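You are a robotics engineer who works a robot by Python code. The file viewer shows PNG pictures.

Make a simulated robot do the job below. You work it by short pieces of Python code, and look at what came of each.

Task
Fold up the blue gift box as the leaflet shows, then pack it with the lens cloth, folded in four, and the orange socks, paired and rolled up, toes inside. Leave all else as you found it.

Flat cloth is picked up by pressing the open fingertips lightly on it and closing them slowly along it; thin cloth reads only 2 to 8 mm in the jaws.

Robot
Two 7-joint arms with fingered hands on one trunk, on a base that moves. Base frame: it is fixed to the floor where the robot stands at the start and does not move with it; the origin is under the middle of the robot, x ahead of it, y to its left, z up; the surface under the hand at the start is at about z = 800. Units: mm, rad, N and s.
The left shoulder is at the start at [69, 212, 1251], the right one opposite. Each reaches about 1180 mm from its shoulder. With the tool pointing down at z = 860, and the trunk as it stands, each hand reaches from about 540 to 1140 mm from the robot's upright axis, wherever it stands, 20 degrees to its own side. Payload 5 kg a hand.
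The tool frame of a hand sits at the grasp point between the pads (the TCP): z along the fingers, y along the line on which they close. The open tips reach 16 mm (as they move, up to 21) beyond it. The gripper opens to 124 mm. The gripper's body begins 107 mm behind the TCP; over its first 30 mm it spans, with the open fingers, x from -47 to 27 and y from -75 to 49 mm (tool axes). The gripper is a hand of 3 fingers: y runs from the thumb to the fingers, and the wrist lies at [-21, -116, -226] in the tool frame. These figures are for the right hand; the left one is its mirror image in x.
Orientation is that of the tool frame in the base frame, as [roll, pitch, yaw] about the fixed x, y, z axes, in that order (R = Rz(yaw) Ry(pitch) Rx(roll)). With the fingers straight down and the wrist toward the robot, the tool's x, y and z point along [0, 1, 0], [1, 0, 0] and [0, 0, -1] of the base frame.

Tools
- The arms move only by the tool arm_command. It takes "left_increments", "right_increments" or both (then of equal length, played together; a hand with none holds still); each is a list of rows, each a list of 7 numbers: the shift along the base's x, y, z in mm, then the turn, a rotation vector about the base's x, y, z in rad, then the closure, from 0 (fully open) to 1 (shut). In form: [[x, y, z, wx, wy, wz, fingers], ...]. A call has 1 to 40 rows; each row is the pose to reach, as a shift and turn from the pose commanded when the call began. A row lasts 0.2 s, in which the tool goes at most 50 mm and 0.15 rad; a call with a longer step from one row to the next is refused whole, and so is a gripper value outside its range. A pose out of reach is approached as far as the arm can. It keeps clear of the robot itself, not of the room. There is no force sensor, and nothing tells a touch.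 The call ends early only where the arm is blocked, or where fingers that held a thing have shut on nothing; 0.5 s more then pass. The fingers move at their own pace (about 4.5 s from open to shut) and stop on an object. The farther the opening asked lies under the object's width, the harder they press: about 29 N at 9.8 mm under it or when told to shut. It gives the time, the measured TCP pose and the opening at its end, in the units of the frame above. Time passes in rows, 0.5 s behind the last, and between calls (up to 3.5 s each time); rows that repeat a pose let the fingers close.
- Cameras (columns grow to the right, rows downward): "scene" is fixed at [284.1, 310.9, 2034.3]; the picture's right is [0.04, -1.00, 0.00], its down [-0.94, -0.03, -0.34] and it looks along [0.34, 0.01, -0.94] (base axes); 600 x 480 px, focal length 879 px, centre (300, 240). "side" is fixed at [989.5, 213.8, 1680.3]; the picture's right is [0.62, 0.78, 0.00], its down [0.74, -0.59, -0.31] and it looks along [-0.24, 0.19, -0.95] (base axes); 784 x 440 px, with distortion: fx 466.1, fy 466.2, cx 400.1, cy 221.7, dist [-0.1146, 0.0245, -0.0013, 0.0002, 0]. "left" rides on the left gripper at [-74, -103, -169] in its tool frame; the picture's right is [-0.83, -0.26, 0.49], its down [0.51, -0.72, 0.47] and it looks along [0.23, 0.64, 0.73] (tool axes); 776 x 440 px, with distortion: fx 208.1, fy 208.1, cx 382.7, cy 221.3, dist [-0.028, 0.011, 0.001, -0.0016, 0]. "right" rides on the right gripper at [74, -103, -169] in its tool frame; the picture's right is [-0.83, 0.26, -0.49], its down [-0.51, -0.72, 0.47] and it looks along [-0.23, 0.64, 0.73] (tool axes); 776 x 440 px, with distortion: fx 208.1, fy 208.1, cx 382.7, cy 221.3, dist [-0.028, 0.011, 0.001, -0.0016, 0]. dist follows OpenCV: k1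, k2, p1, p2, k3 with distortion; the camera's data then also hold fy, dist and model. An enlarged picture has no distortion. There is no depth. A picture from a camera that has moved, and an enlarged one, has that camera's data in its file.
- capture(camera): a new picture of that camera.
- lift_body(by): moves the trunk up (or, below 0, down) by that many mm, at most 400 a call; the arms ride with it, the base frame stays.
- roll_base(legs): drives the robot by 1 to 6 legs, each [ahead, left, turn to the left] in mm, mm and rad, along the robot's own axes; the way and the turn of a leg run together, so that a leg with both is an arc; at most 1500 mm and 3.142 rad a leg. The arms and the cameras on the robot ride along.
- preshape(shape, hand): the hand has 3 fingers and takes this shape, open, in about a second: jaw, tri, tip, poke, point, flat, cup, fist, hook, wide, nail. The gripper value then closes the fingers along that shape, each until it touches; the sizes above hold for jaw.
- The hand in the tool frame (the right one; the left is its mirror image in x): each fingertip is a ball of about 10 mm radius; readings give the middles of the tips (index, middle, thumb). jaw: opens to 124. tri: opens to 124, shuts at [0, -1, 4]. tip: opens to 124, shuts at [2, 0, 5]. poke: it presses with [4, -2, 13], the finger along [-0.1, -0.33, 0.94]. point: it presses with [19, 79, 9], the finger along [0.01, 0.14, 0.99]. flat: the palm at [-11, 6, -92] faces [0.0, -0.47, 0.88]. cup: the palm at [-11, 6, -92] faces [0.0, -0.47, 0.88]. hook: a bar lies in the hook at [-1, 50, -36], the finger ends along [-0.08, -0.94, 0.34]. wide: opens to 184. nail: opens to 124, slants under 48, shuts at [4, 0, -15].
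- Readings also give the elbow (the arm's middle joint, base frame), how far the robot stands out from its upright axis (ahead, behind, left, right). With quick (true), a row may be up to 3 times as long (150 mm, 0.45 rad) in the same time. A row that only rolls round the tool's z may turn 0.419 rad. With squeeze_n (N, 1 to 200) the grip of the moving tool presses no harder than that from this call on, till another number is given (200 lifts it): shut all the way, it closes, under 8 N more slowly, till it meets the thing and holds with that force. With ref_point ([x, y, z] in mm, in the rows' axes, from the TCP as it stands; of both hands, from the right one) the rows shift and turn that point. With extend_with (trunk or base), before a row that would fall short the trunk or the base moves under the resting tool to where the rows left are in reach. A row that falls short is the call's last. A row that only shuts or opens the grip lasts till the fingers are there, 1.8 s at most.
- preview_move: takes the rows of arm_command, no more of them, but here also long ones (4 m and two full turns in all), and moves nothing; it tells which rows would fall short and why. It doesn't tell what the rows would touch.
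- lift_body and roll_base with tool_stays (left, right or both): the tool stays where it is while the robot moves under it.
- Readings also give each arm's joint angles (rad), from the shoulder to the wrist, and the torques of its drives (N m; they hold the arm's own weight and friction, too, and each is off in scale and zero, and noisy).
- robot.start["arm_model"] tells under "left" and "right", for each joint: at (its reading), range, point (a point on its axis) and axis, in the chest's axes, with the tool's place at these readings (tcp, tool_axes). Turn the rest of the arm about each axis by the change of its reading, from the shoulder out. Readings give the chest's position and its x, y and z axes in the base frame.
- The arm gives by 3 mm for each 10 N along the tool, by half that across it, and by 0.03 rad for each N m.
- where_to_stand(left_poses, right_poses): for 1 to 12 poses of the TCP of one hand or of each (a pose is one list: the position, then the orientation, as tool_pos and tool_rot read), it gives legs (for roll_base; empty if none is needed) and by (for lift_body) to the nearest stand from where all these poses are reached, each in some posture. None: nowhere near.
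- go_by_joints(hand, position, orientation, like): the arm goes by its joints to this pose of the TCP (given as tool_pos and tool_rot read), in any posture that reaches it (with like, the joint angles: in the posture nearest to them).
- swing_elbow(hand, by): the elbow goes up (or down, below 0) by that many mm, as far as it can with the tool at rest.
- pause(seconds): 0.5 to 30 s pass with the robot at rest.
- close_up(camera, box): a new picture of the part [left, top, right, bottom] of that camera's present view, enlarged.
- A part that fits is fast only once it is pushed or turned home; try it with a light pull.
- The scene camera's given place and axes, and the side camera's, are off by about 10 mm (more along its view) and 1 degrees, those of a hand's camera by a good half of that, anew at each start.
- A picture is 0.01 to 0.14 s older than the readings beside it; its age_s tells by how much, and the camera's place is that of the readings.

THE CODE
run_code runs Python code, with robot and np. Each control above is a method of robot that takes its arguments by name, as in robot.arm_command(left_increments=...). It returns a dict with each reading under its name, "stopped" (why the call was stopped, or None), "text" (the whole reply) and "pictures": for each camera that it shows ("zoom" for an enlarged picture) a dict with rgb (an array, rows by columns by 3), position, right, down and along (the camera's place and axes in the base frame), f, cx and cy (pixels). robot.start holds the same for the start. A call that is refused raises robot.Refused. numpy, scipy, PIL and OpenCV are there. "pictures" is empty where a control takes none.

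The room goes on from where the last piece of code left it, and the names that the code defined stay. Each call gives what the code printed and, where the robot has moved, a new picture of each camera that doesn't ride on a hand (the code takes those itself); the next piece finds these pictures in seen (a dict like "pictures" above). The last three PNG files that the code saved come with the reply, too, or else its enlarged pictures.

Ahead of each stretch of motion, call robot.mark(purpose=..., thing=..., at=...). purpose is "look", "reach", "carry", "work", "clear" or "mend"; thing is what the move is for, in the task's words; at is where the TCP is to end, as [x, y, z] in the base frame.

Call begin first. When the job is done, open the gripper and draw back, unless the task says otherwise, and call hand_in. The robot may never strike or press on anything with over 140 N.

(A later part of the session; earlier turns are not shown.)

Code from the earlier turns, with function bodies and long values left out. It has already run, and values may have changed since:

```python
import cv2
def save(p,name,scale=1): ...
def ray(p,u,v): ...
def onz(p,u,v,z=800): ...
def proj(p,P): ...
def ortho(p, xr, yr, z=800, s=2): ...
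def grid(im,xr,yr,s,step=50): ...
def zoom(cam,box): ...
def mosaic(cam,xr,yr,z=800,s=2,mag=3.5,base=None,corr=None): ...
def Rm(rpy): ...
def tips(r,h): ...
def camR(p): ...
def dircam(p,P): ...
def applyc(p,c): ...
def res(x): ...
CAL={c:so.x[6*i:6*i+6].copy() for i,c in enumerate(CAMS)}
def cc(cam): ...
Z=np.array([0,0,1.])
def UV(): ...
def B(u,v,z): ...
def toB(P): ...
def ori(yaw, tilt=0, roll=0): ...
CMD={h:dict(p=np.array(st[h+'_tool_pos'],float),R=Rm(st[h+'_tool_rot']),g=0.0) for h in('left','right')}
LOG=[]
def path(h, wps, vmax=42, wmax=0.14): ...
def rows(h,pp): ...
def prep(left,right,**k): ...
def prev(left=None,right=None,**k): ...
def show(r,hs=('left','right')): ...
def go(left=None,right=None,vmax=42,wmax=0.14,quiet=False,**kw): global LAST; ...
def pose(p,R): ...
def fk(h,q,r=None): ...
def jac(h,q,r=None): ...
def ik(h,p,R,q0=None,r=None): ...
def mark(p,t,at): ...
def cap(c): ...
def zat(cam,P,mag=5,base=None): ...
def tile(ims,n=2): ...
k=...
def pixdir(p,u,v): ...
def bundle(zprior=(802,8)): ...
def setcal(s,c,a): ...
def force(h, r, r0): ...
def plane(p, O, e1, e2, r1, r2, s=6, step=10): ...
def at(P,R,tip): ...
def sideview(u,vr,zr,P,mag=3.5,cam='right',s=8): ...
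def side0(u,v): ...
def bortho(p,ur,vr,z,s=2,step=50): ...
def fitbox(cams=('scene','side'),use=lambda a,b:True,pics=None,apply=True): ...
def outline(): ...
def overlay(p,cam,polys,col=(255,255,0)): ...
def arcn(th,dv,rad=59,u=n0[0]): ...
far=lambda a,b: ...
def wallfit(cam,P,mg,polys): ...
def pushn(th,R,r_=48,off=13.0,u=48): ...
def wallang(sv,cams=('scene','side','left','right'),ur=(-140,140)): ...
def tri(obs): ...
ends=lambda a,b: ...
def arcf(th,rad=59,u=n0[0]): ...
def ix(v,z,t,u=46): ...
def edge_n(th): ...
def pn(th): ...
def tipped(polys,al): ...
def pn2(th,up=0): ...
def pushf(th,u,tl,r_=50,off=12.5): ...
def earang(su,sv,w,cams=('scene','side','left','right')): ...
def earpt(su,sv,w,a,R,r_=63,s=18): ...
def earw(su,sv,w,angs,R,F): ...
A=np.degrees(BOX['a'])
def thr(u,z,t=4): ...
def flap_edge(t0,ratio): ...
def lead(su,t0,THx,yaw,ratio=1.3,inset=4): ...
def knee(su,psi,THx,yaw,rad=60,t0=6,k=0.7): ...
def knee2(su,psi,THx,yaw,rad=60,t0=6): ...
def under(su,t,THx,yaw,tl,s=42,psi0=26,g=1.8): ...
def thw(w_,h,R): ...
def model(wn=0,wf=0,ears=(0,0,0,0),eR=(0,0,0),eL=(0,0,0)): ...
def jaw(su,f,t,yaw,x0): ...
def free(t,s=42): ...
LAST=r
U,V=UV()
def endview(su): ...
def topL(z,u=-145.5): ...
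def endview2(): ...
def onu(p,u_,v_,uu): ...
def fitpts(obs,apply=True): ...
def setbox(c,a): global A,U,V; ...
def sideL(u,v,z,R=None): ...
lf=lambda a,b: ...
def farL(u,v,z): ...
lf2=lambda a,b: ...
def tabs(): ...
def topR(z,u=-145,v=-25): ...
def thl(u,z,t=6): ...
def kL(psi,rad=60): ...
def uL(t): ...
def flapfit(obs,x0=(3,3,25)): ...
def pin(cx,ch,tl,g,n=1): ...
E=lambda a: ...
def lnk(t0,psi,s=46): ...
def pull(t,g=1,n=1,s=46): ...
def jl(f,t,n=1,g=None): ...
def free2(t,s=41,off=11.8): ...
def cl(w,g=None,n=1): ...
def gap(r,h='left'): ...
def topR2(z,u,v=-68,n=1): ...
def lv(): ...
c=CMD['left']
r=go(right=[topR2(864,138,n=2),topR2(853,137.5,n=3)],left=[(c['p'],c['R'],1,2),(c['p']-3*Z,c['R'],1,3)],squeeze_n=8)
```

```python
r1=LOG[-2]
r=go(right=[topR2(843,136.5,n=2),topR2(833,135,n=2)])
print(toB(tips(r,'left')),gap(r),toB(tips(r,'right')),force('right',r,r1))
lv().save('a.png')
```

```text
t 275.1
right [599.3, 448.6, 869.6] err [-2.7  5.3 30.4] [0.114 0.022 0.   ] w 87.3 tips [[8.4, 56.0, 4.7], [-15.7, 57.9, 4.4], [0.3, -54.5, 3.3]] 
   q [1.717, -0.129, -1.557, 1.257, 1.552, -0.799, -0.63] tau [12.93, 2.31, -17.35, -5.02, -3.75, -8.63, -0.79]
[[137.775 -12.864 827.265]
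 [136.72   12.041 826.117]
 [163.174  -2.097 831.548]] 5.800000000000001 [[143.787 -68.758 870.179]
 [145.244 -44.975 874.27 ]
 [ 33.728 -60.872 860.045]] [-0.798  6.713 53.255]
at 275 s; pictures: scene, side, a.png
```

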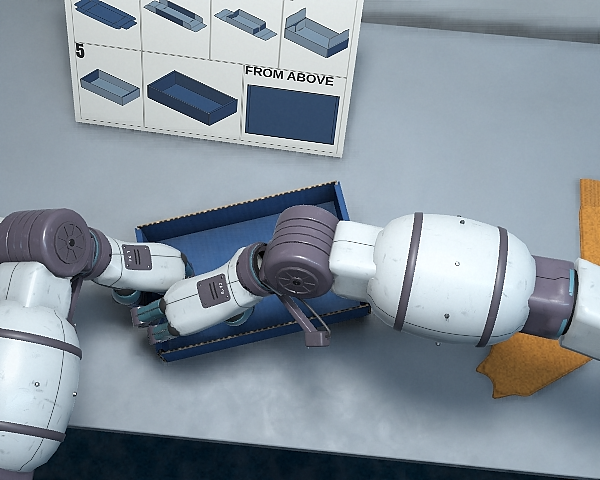

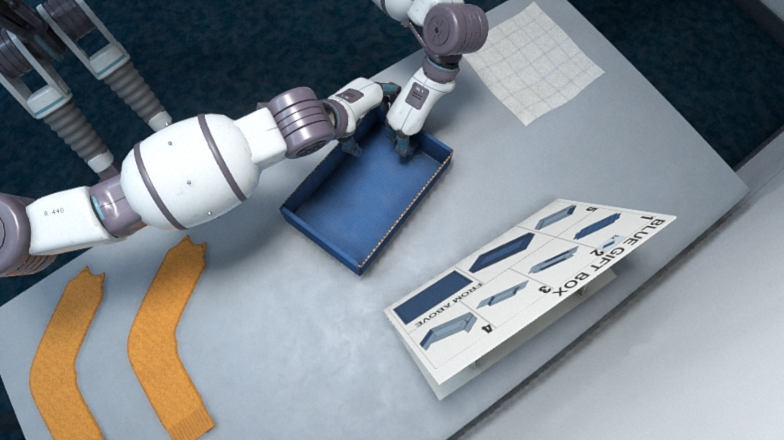

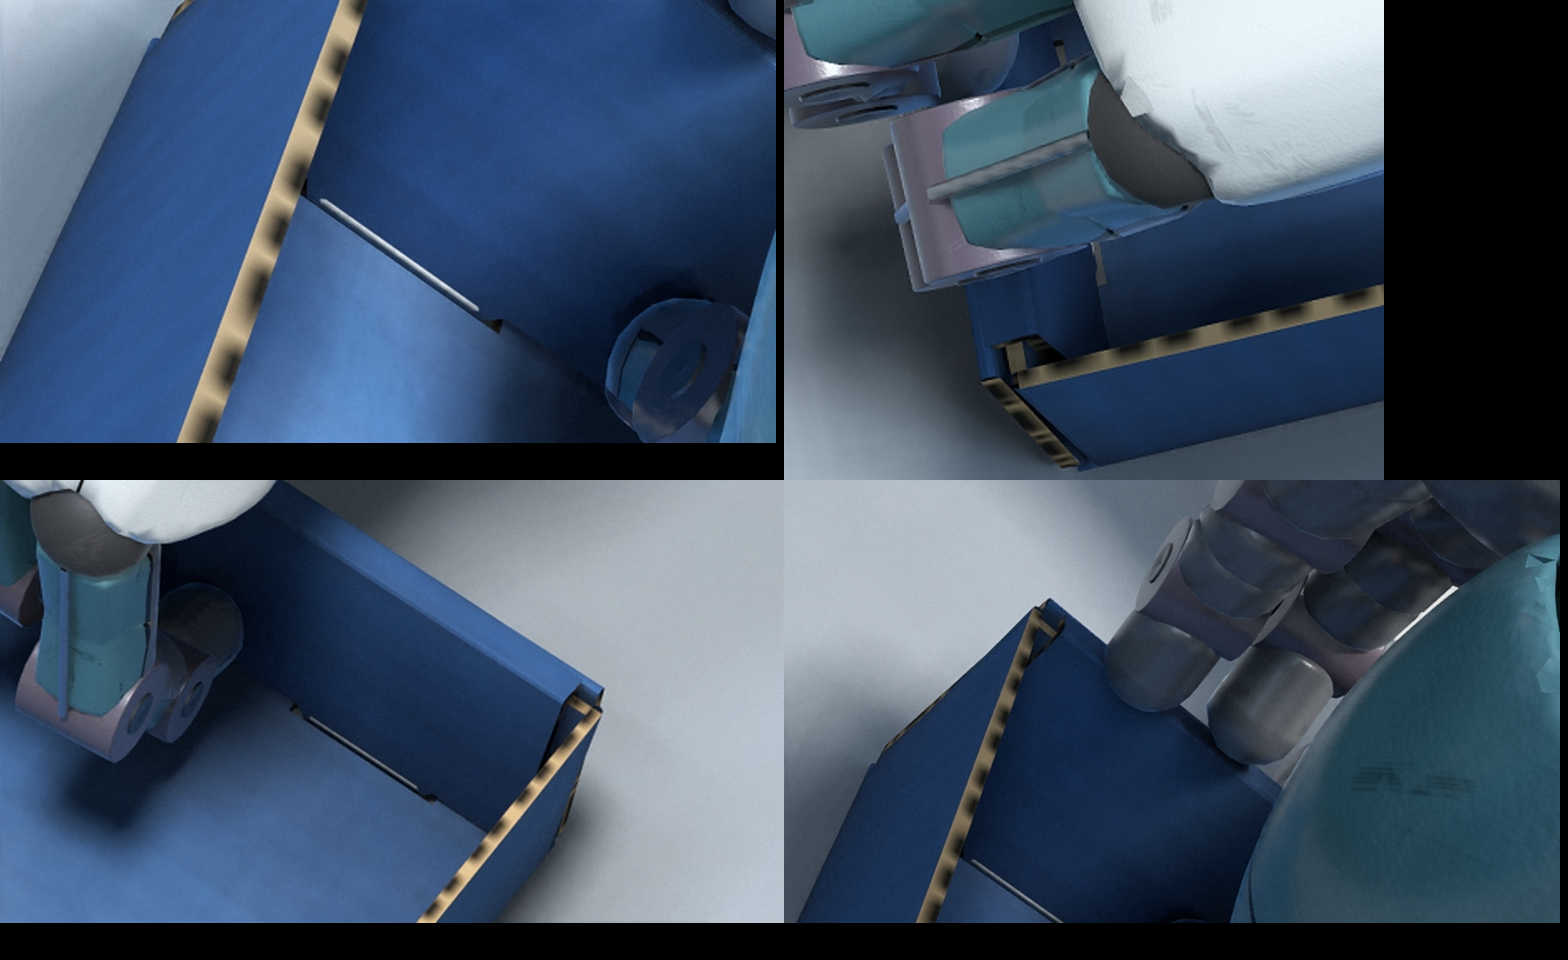

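```python
c=CMD['left']; T=np.array(LAST['left_tool_pos'])-2*U
r=go(right=[topR2(832,130,n=3),topR2(832,130,n=2)],left=[(T,c['R'],1,3),(T,c['R'],.82,2)])
print(toB(tips(r,'left')),gap(r),toB(tips(r,'right')),force('right',r,r1))
lv().save('a.png')
```

```text
t 278.1
left [637.6, 522.6, 832.2] err [ 0.5 -0.7  0.1] [ 0.003 -0.003 -0.001] w 22.0 tips [[-9.7, 20.2, 5.8], [15.5, 20.7, 5.0], [0.0, -21.9, 3.0]] 
   q [0.874, 1.096, -0.367, 1.503, 1.635, -1.428, -1.206] tau [24.99, 32.28, 14.02, 5.85, 0.04, 0.25, 0.06]
right [599.7, 446.8, 870.8] err [-3.7  8.3 32.6] [0.117 0.023 0.001] w 85.3 tips [[8.3, 52.6, 4.9], [-16.2, 53.2, 4.6], [0.3, -54.5, 3.3]] 
   q [1.717, -0.122, -1.553, 1.262, 1.552, -0.799, -0.634] tau [13.75, 8.31, -19.07, -7.31, -4.47, -10.27, -0.89]
[[128.379 -13.35  824.245]
 [127.767  11.846 825.088]
 [169.931  -3.63  831.547]] 21.849999999999994 [[138.586 -68.777 871.015]
 [138.744 -44.597 875.018]
 [ 31.926 -60.959 861.032]] [-2.587 15.073 53.388]
at 278 s; pictures: scene, side, a.png
```

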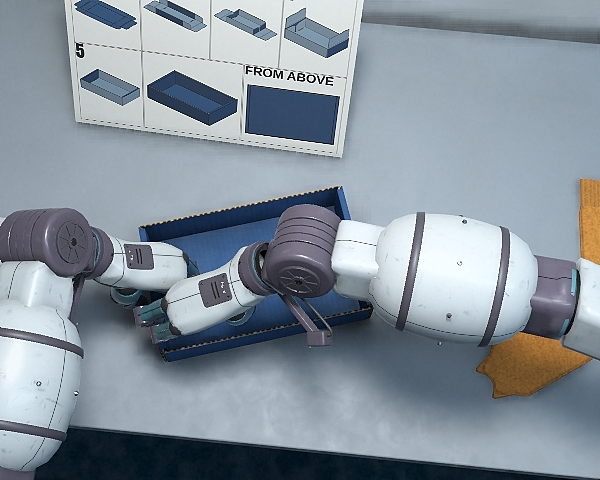

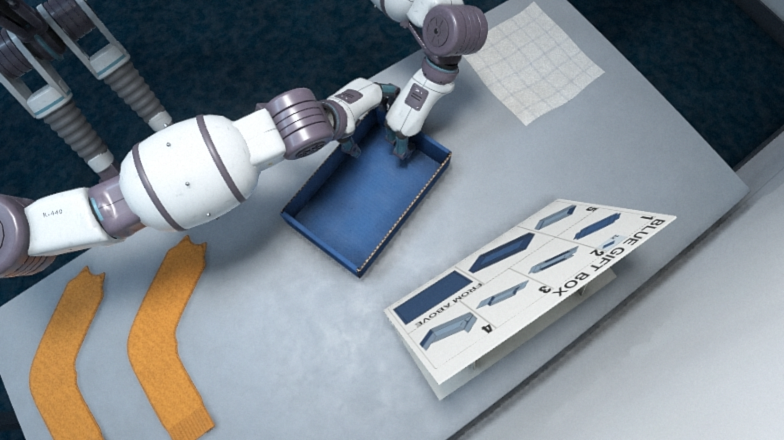

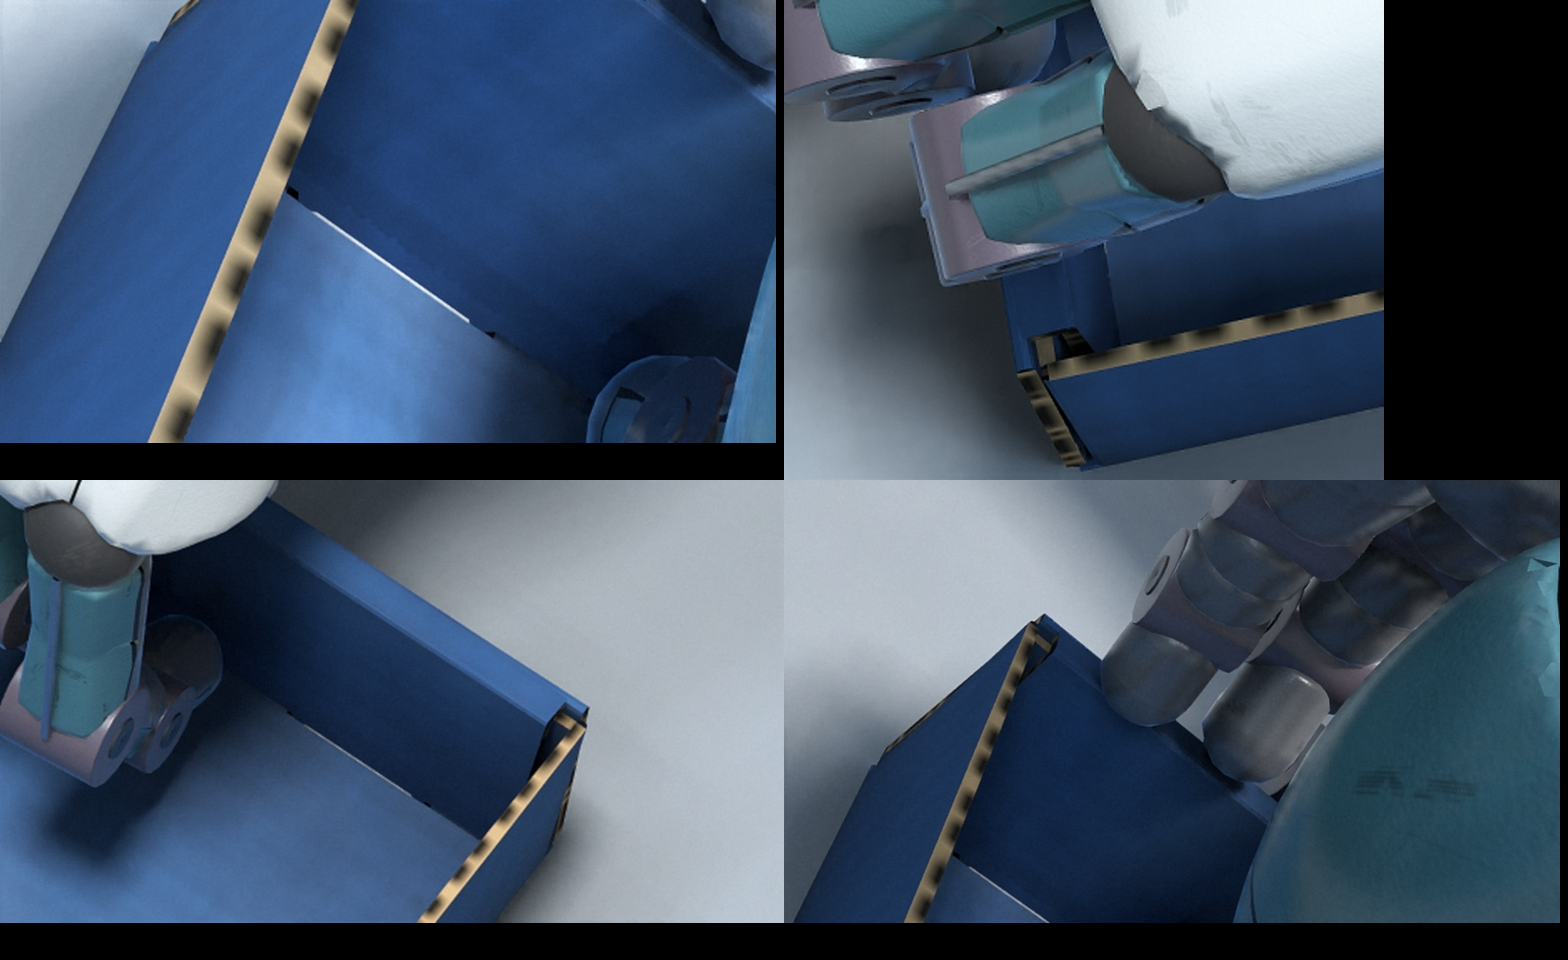

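```python
FL=np.array([3,20.4,5.2]); RT3=ori(A-90,0)
def topL3(z,u=141.7,v=30,n=1): return (at(B(u,v,z),RT3,FL),RT3,0.82,n)
r0=LAST
r=go(left=[topL3(850,127,5),topL3(887,128,18),topL3(891,140,29),topL3(881),topL3(869),topL3(857,n=2)])
show(r,['right']); print(toB(tips(r,'left')),toB(tips(r,'right')),force('left',r,r0))
lv().save('a.png')
```

```text
STOPPED clock: 280.5
left_tool_pos: [667.6, 546.1, 879.9]
left_tool_rot: [3.131, -0.021, 0.286]
left_width: 24.4
left_shape: jaw
left_fingertips: [[-8.8, 22.7, 5.4], [14.9, 21.4, 3.3], [0.0, -21.9, 3.0]]
left_joint angles: [0.963, 1.082, -0.33, 1.388, 1.737, -1.494, -1.286]
left_joint torques: [17.48, 25.95, 6.6, 2.47, -2.27, 0.65, -0.1]
left_elbow: [211.9, 628.9, 1061.9]
right_tool_pos: [602.2, 448.9, 872.3]
right_tool_rot: [2.973, 0.124, -2.899]
right_width: 78.9
right_shape: jaw
right_fingertips: [[10.6, 40.1, 6.4], [-16.7, 52.8, 5.0], [-0.1, -55.2, 3.1]]
right_joint angles: [1.691, -0.112, -1.524, 1.264, 1.564, -0.785, -0.639]
right_joint torques: [31.56, -0.96, 5.64, 1.37, -1.05, -3.2, -0.47]
right_elbow: [514.9, -123.0, 1096.1]
left joints allow a turn about the tool's z of: [1.92, -2.793]
trunk travel left (down, up): [-444.0, 119.0]
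robot x, y, heading: [0.0, -1.6, 0.002]
stands out: [710.0, 260.0, 760.0, 290.0]
chest position: [49.8, -2.6, 1259.3]
chest axes: [[0.8976, 0.0013, -0.4409], [-0.0004, 1.0, 0.0021], [0.4409, -0.0017, 0.8976]]
stopped in row 7 (right hand): the held thing left the tool; the commanded pose is now the measured one
Traceback (most recent call last):
  File "code133", line 4, in <module>
    r=go(left=[topL3(850,127,5),topL3(887,128,18),topL3(891,140,29),topL3(881),topL3(869),topL3(857,n=2)])
  File "code7", line 52, in go
    print('STOPPED',r['text']); raise RuntimeError('stopped')
                                ^^^^^^^^^^^^^^^^^^^^^^^^^^^^^
RuntimeError: stopped
at 281 s; pictures: scene, side
```

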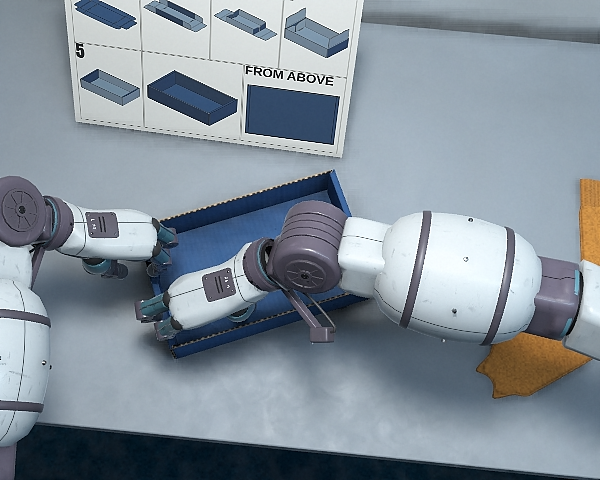

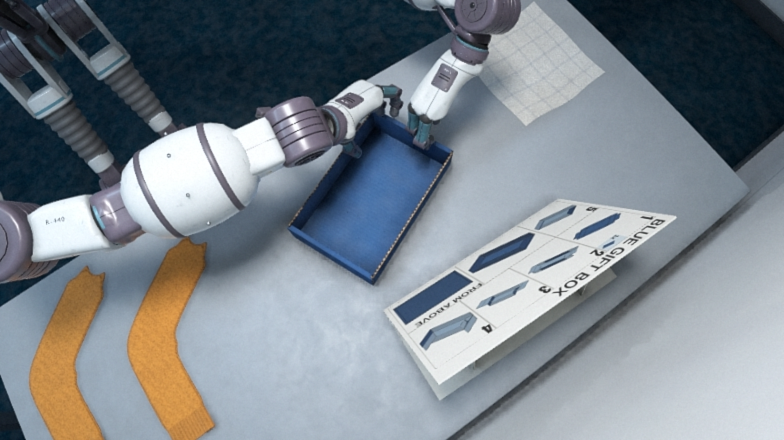

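```python
def sync(r,hs=('left','right')):
    for h in hs: CMD[h]['p']=np.array(r[h+'_tool_pos'],float); CMD[h]['R']=Rm(r[h+'_tool_rot'])
print(LAST['clock'],CMD)
tile([zat('right',B(128,-49,805),6),zat('scene',B(128,-70,840),8),zat('side',B(135,55,830),10),zat('side',B(130,-55,830),10)]).save('a.png')
tile([zat('left',B(135,-30,860),3),zat('right',B(130,-60,870),4),zat('side',B(-140,70,840),10),zat('side',B(-145,-80,840),10)]).save('b.png')
```

```text
280.5 {'left': {'p': array([663.052, 544.863, 862.2  ]), 'R': array([[ 0.96 ,  0.279,  0.   ],
       [ 0.279, -0.96 ,  0.   ],
       [ 0.   ,  0.   , -1.   ]]), 'g': 0.82}, 'right': {'p': array([603.426, 438.464, 838.176]), 'R': array([[-0.951, -0.279,  0.134],
       [-0.277,  0.96 ,  0.039],
       [-0.139,  0.   , -0.99 ]]), 'g': 0.3}}
at 282 s; pictures: a.png, b.png
```

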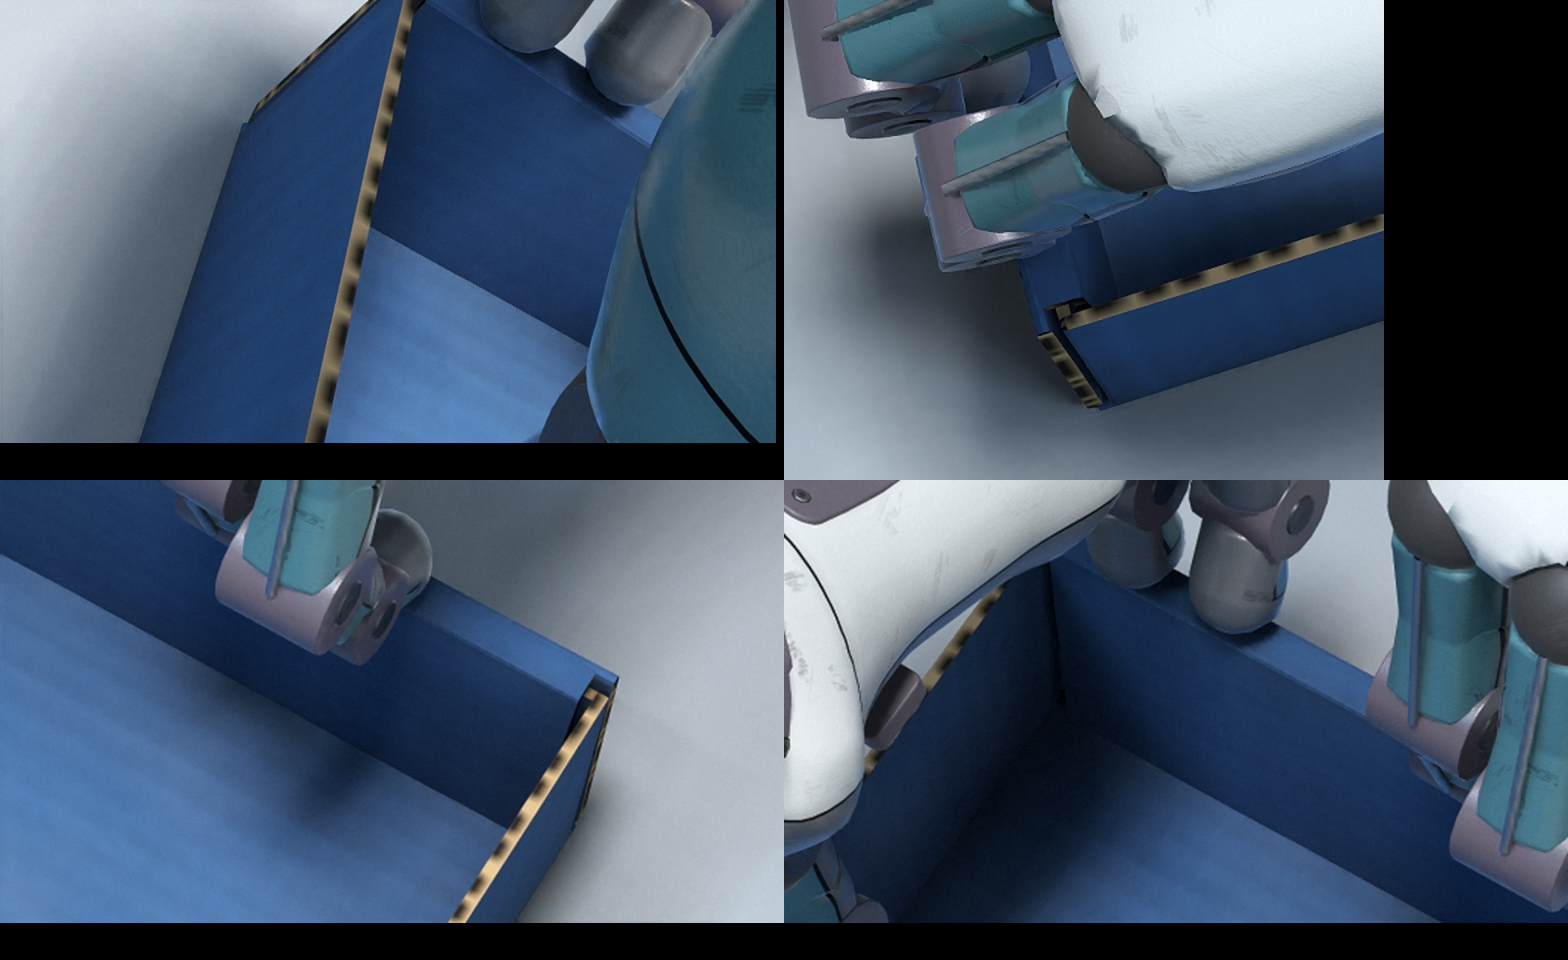

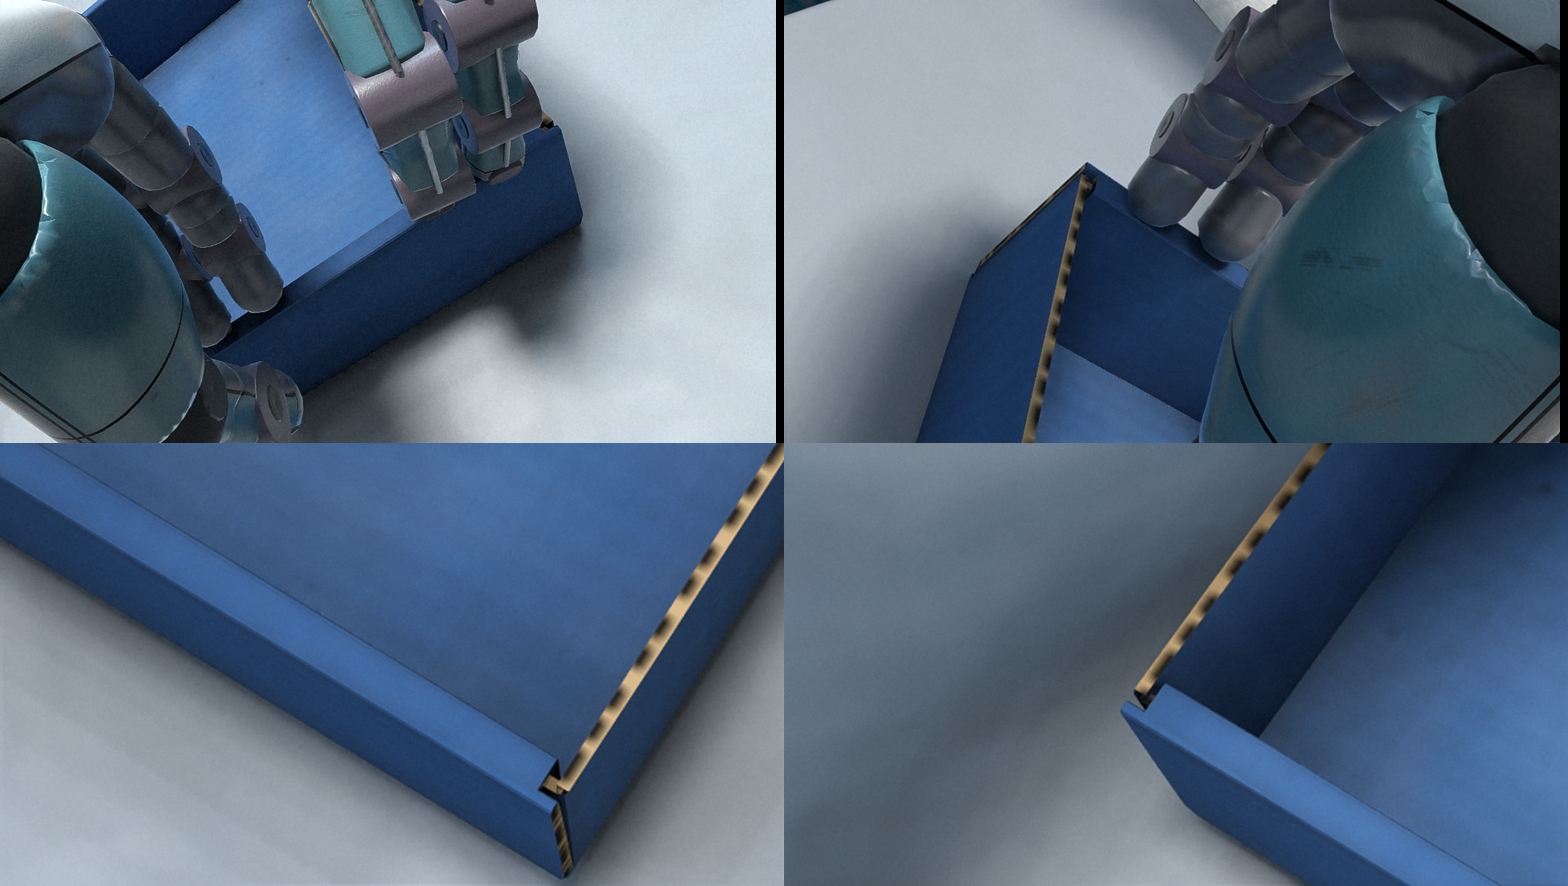

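```python
zc_=zoom('side',[430,0,680,140]); zs_=zoom('side',[0,215,400,440])
tile([zc_,zs_]).save('a.png')
print(CAL); print({k:v for k,v in robot.start.items() if k not in('pictures','arm_model','text')})
for j in robot.start['arm_model']['left']: print(j if not isinstance(robot.start['arm_model']['left'],dict) else (j,robot.start['arm_model']['left'][j]))
```

```text
{'scene': array([-1.799,  1.211, -5.049,  0.008,  0.012, -0.001]), 'side': array([  0.655,   0.45 , -10.071,   0.002,  -0.003,  -0.   ]), 'right': array([ 3.608,  5.307,  5.352,  0.001, -0.013, -0.001]), 'left': array([ 3.353,  5.952, -1.002,  0.011,  0.008, -0.008])}
{'stopped': None, 'clock': 0.0, 'left_tool_pos': [505.8, 490.3, 987.0], 'left_tool_rot': [-3.138, -0.005, 1.574], 'left_width': 123.5, 'left_shape': 'jaw', 'left_fingertips': [[-8.6, 70.9, 3.4], [15.8, 71.5, 5.3], [-0.1, -71.8, 2.0]], 'left_joint angles': [0.258, 0.859, 0.586, 2.306, 0.981, -1.611, 0.241], 'left_joint torques': [10.45, 28.15, 10.18, 5.7, -1.11, 1.31, 0.03], 'left_elbow': [40.0, 587.2, 954.0], 'right_tool_pos': [656.9, 50.5, 927.6], 'right_tool_rot': [3.138, 0.002, 1.562], 'right_width': 123.8, 'right_shape': 'jaw', 'right_fingertips': [[8.6, 71.6, 4.0], [-16.1, 71.9, 4.5], [0.0, -71.8, 2.1]], 'right_joint angles': [1.597, 0.476, -1.325, 2.053, 0.592, -1.695, 1.393], 'right_joint torques': [37.31, -1.05, 16.6, 6.12, -1.12, 0.24, 0.1], 'right_elbow': [473.1, -400.1, 1075.0], 'trunk travel left (down, up)': [-445.0, 119.0], 'robot x, y, heading': [-0.1, -1.5, 0.002], 'stands out': [750.0, 260.0, 680.0, 480.0], 'chest position': [51.6, -0.3, 1259.7], 'chest axes': [[0.8974, 0.0, -0.4413], [0.0, 1.0, 0.0], [0.4413, 0.0, 0.8974]]}
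('at', [0.25831, 0.85923, 0.58695, 2.30541, 0.98053, -1.61129, 0.24103])
('range', [[-1.15192, 2.96706], [-0.40143, 2.56563], [-2.56563, 2.56563], [0.03491, 2.51327], [-2.86234, 2.86234], [-2.00713, 2.00713], [-3.00197, 3.00197]])
('point', [[20.0, 127.9, 0.0], [20.0, 211.7, 0.0], [43.9, 320.4, -90.6], [124.8, 587.0, -279.8], [203.5, 582.1, -157.1], [325.4, 510.2, 107.7], [374.4, 510.6, 82.7]])
('axis', [[0.0, -1.0, 0.0], [0.9668, 0.0, 0.2554], [-0.1668, -0.7574, 0.6313], [0.6965, -0.5437, -0.4682], [-0.4061, 0.2393, -0.8819], [-0.1037, -0.9709, -0.2157], [-0.8908, -0.0058, 0.4544]])
('slides', [False, False, False, False, False, False, False])
('tcp', [528.4, 490.4, -44.4])
('tool_axes', [[-0.0049, 1.0, 0.0031], [0.899, 0.003, 0.438], [0.438, 0.005, -0.899]])
at 282 s; pictures: a.png
```

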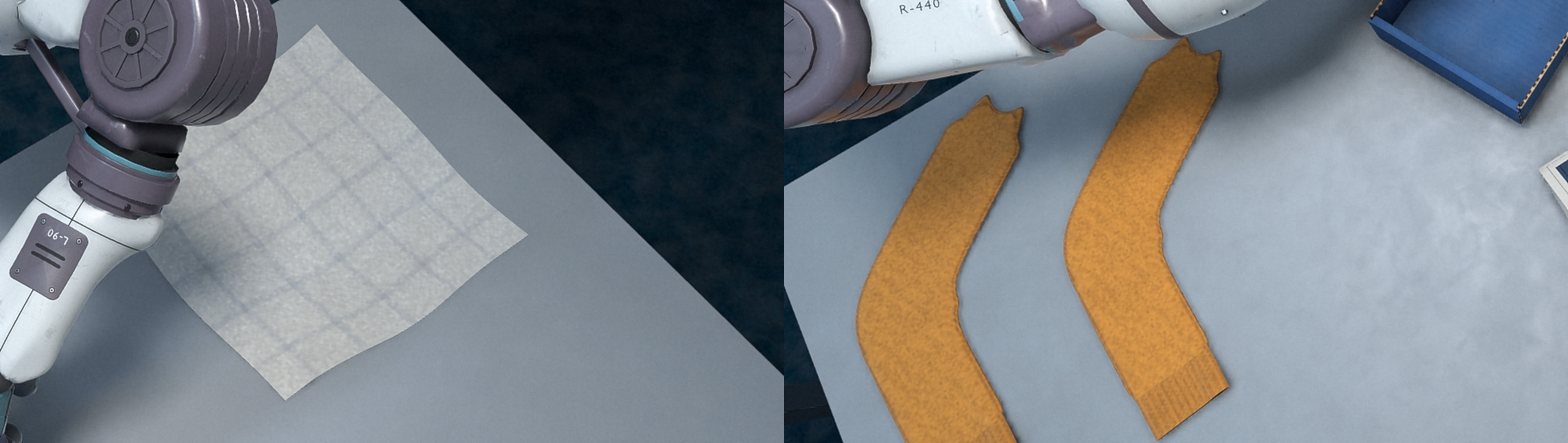

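```python
sync(LAST)
pl,pr=CMD['left']['p'].copy(),CMD['right']['p'].copy(); Rl,Rr=CMD['left']['R'],CMD['right']['R']
mark('clear','blue gift box',(628,215,925))
Lw=[(pl+6*Z,Rl,0.82,2),(pl+30*Z,Rl,0.8,1),((655,520,935),ori(-55),0.72,3),((630,412,925),ori(-10),0.64,7)]
Rw=[(pr+6*Z,Rr,0.3,2),(pr+35*Z,Rr,0.3,1),((610,380,935),ori(78),0.42,3),((625,217,925),ori(10),0.64,7)]
prev(left=Lw,right=Rw,wmax=.148)
r=go(left=Lw,right=Rw,wmax=.148,squeeze_n=20)
tile([cap('left'),cap('right'),zoom('scene',[130,160,390,368]),zoom('side',[270,90,470,290])]).save('a.png')
pd=cc('side')(cap('side')); print([proj(pd,P)[0].round() for P in ((0,300,0),(0,850,0),(300,850,0),(-260,850,0))])
```

```text
16 rows: every row is in reach
left fingertips at the last pose, as now bent (base frame): [[646.0, 401.0, 912.0], [649.0, 424.0, 912.0], [606.0, 417.0, 914.0]]
right fingertips at the last pose, as now bent (base frame): [[674.0, 233.0, 907.0], [681.0, 210.0, 907.0], [572.0, 205.0, 915.0]]
t 286.6
left [627.2, 412.5, 917.2] err [-2.8  0.5 -7.8] [-0.008  0.01  -0.003] w 43.8 tips [[-7.8, 32.5, 5.0], [16.0, 32.3, 4.6], [0.2, -33.5, 3.5]] 
   q [0.648, 1.278, -0.26, 2.094, 1.035, -1.075, 0.456] tau [19.09, 30.82, 14.94, 4.11, -1.39, 1.37, 0.1]
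right [626.4, 215.6, 914.1] err [  1.4  -1.4 -10.9] [-0.018  0.057  0.01 ] w 46.1 tips [[7.7, 31.6, 5.5], [-15.9, 32.5, 4.6], [0.4, -32.8, 2.1]] 
   q [1.885, 0.185, -1.651, 1.852, 0.817, -1.48, 1.534] tau [40.91, -2.29, 17.66, 3.33, -1.03, 0.17, 0.01]
[array([265., 155.]), array([373.,  82.]), array([418., 130.]), array([338.,  44.])]
at 287 s; pictures: scene, side, a.png
```

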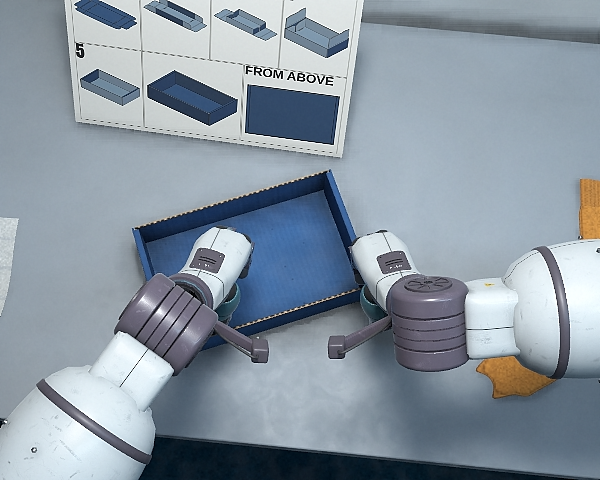

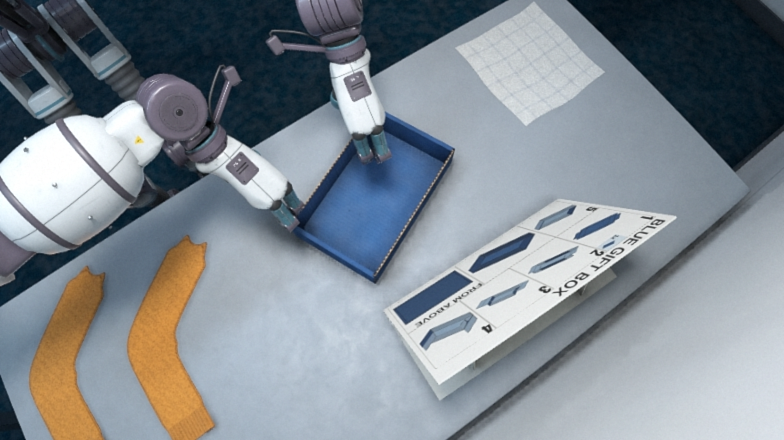

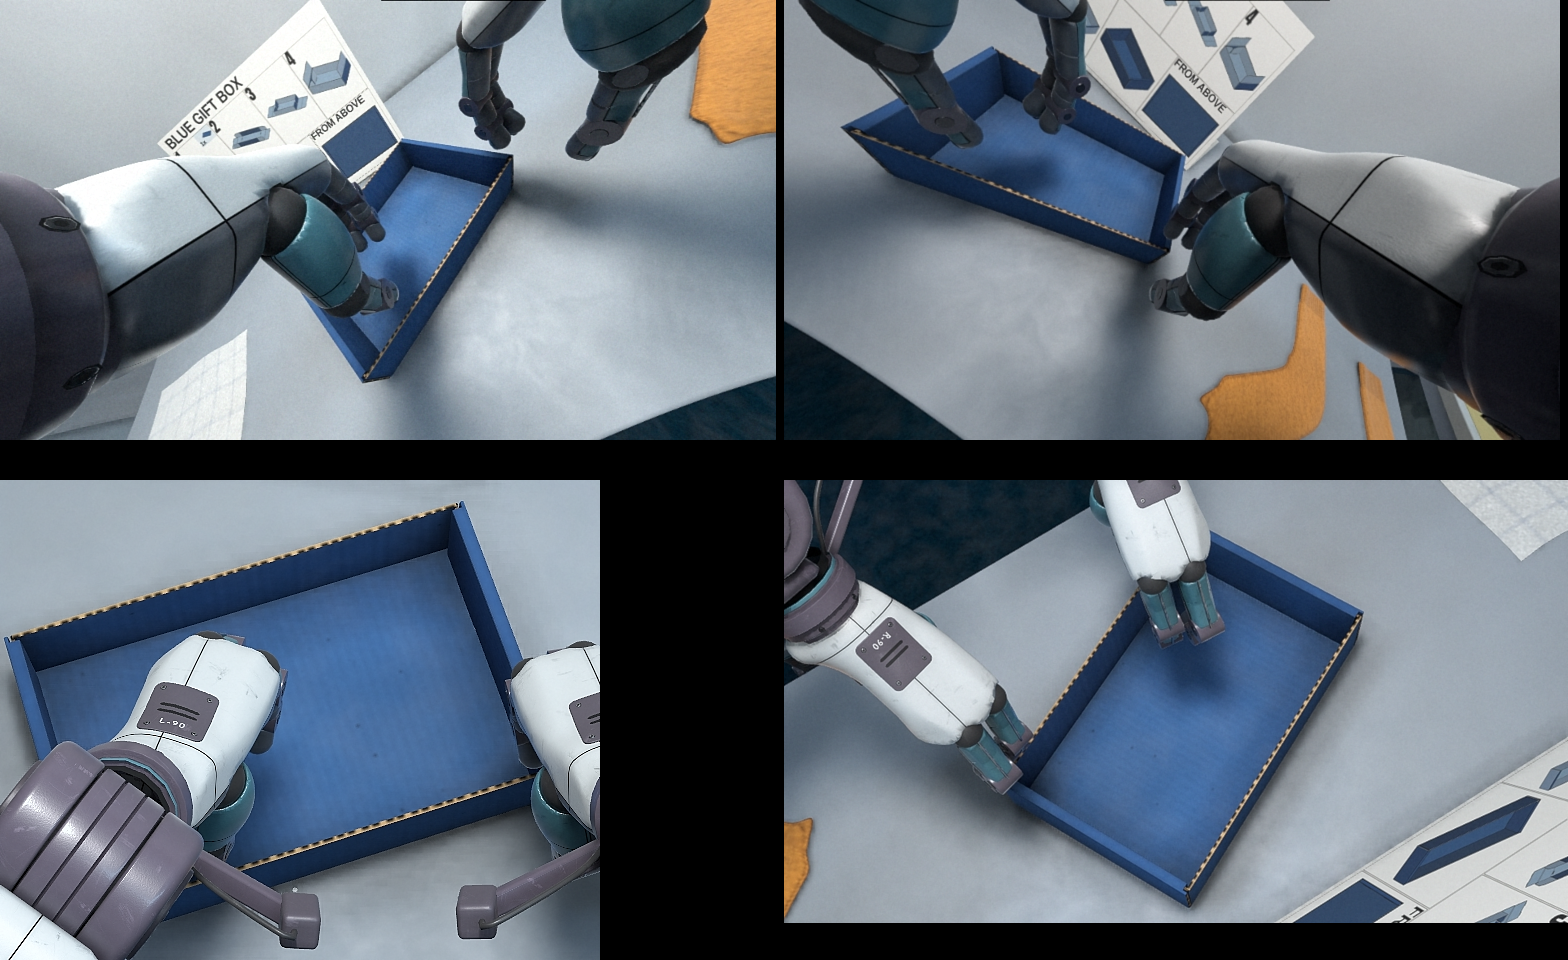

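```python
sync(LAST)
za=cc('scene')(zoom('scene',[130,160,390,368])); zb=cc('side')(zoom('side',[270,90,470,290]))
fitpts([(za,6,158,(149,93,865)),(za,462,22,(-149,93,865)),(zb,404,413,(-149,93,865)),(zb,578,132,(149,93,865))])
xr,yr=(450,850),(690,1090)
im=mosaic('side',xr,yr,800.3,2.2,4,corr=cc('side'))
from PIL import Image
Image.fromarray(grid(im,xr,yr,2.2)).save('a.png')
def outline_of(im,xr,yr,s,mask):
    m=cv2.morphologyEx(mask.astype(np.uint8),cv2.MORPH_OPEN,np.ones((5,5))); m=cv2.morphologyEx(m,cv2.MORPH_CLOSE,np.ones((9,9)))
    cs,_=cv2.findContours(m,cv2.RETR_EXTERNAL,cv2.CHAIN_APPROX_NONE); cs=sorted(cs,key=cv2.contourArea,reverse=True)
    return [np.stack([xr[1]-c[:,0,1]/s,yr[1]-c[:,0,0]/s],1) for c in cs]
f=cv2.GaussianBlur(im.astype(np.float32),(0,0),1.5); C=outline_of(im,xr,yr,2.2,(f[...,0]-f[...,2]>-5)&(f.sum(2)>350))[0]
print([C[np.argmax(C@d)].round(1) for d in ((-1,-1),(-1,1),(1,1),(1,-1))])
for y in (765,780,820,870,920,965,980):
    k=C[np.abs(C[:,1]-y)<.5]; print(y,k[:,0].min().round(1),k[:,0].max().round(1),((k[:,0].min()+k[:,0].max())/2).round(1))
k=C[np.abs(C[:,0]-646)<.5]; print(k[:,1].min(),k[:,1].max())
```

```text
fit [696.1 382. ] 20.52 res [[0.1, 0.1], [0.7, 1.4], [-0.7, -1.4], [-0.1, -0.2]]
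[array([522.3, 767.7]), array([521.8, 770.5]), array([547.7, 772.3]), array([546.4, 757.3])]
765 540.9 545.0 543.0
Traceback (most recent call last):
  File "code137", line 15, in <module>
    k=C[np.abs(C[:,1]-y)<.5]; print(y,k[:,0].min().round(1),k[:,0].max().round(1),((k[:,0].min()+k[:,0].max())/2).round(1))
                                      ~~~~~~~~~~^^
ValueError: zero-size array to reduction operation minimum which has no identity
at 287 s; pictures: a.png
```

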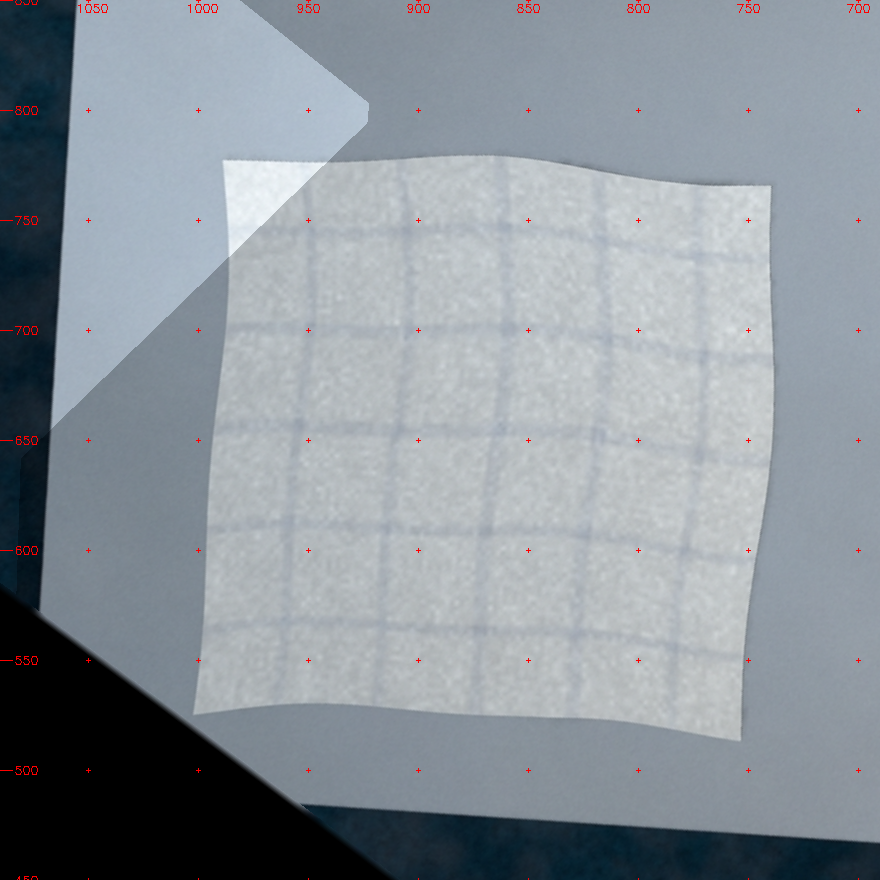

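```python
mark('reach','lens cloth',(647,965,917))
r=robot.roll_base(legs=[[20,553,0]]); LAST=r; LOG.append({k:v for k,v in r.items() if k!='pictures'})
print(r['text']); sync(r)
tile([cap('left'),cap('right'),zoom('side',[400,0,680,157])]).save('a.png')
```

```text
clock: 291.8
left_tool_pos: [642.8, 969.8, 917.4]
left_tool_rot: [-3.133, 0.012, 1.398]
left_width: 43.8
left_shape: jaw
left_fingertips: [[-7.8, 32.5, 5.0], [16.0, 32.3, 4.6], [0.2, -33.5, 3.5]]
left_joint angles: [0.649, 1.278, -0.26, 2.093, 1.037, -1.075, 0.454]
left_joint torques: [18.96, 30.04, 14.82, 4.08, -1.28, 1.35, 0.13]
left_elbow: [144.8, 1221.0, 1112.9]
right_tool_pos: [642.7, 771.9, 914.3]
right_tool_rot: [-3.086, 0.009, 1.767]
right_width: 46.1
right_shape: jaw
right_fingertips: [[7.7, 31.6, 5.5], [-15.9, 32.5, 4.6], [0.4, -32.8, 2.1]]
right_joint angles: [1.885, 0.187, -1.653, 1.854, 0.813, -1.48, 1.534]
right_joint torques: [39.81, -2.72, 17.74, 3.56, -1.08, 0.18, 0.06]
right_elbow: [560.0, 291.0, 1180.0]
trunk travel left (down, up): [-444.0, 119.0]
robot x, y, heading: [19.3, 552.2, 0.006]
stands out: [710.0, 260.0, 760.0, 330.0]
chest position: [69.2, 554.0, 1259.6]
chest axes: [[0.8973, 0.0052, -0.4414], [-0.0061, 1.0, -0.0005], [0.4414, 0.0031, 0.8973]]
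at 292 s; pictures: scene, side, a.png
```

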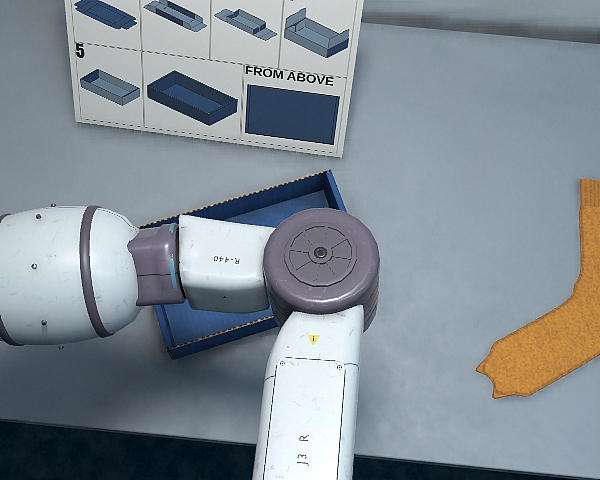

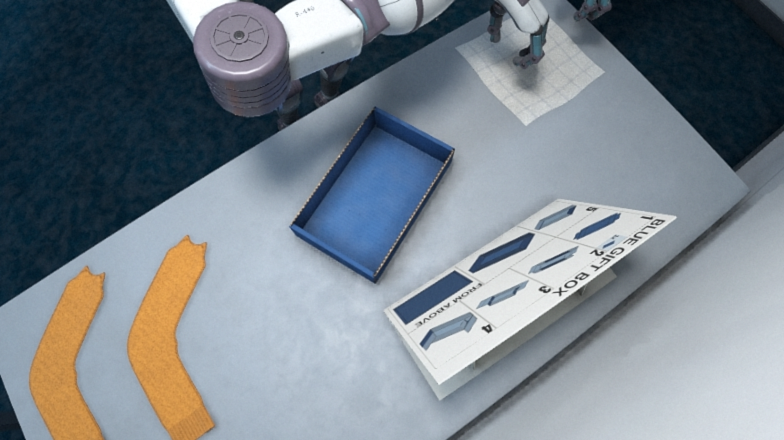

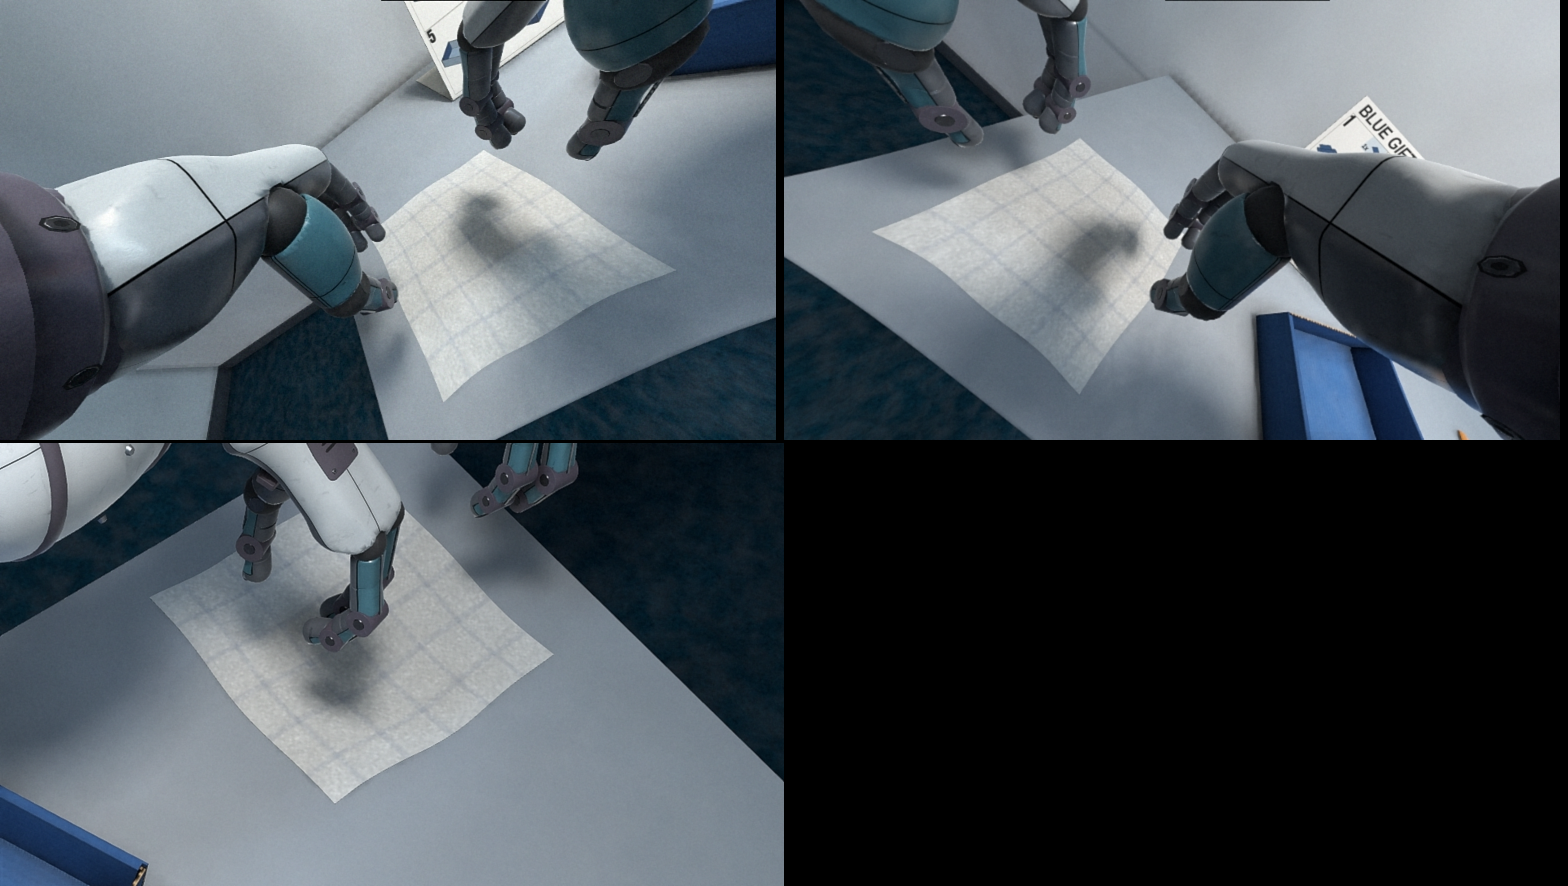

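```python
Lc,Rc=cc('left')(cap('left')),cc('right')(cap('right'))
for n,p,q in (('L far-right',Lc,(484,150)),('L near-right',Lc,(676,270)),('L near-left',Lc,(444,402)),('R far-left',Rc,(296,139)),('R near-left',Rc,(89,232)),('R near-right',Rc,(296,394))):
    print(n,onz(p,*q,800.5).round(1))
xr,yr=(480,820),(700,1040)
ims=[grid(mosaic(c,xr,yr,800.5,2,3,corr=cc(c)),xr,yr,2) for c in ('left','right')]
Image.fromarray(np.hstack(ims)).save('a.png')
pd=cc('side')(zoom('side',[400,0,680,157]))
print([proj(pd,t)[0].round() for t in tips(LAST,'right')],[proj(pd,t)[0].round() for t in tips(LAST,'left')])
```

```text
L far-right [765.3 740.  800.5]
L near-right [512.6 753.6 800.5]
L near-left [ 523.1 1004.6  800.5]
R far-left [782.9 986.  800.5]
R near-left [ 530.1 1000.9  800.5]
R near-right [518.4 750.4 800.5]
[array([329., 174.]), array([313., 193.]), array([259., 129.])] [array([490.,  58.]), array([514.,  46.]), array([451.,  -6.])]
at 292 s; pictures: a.png
```

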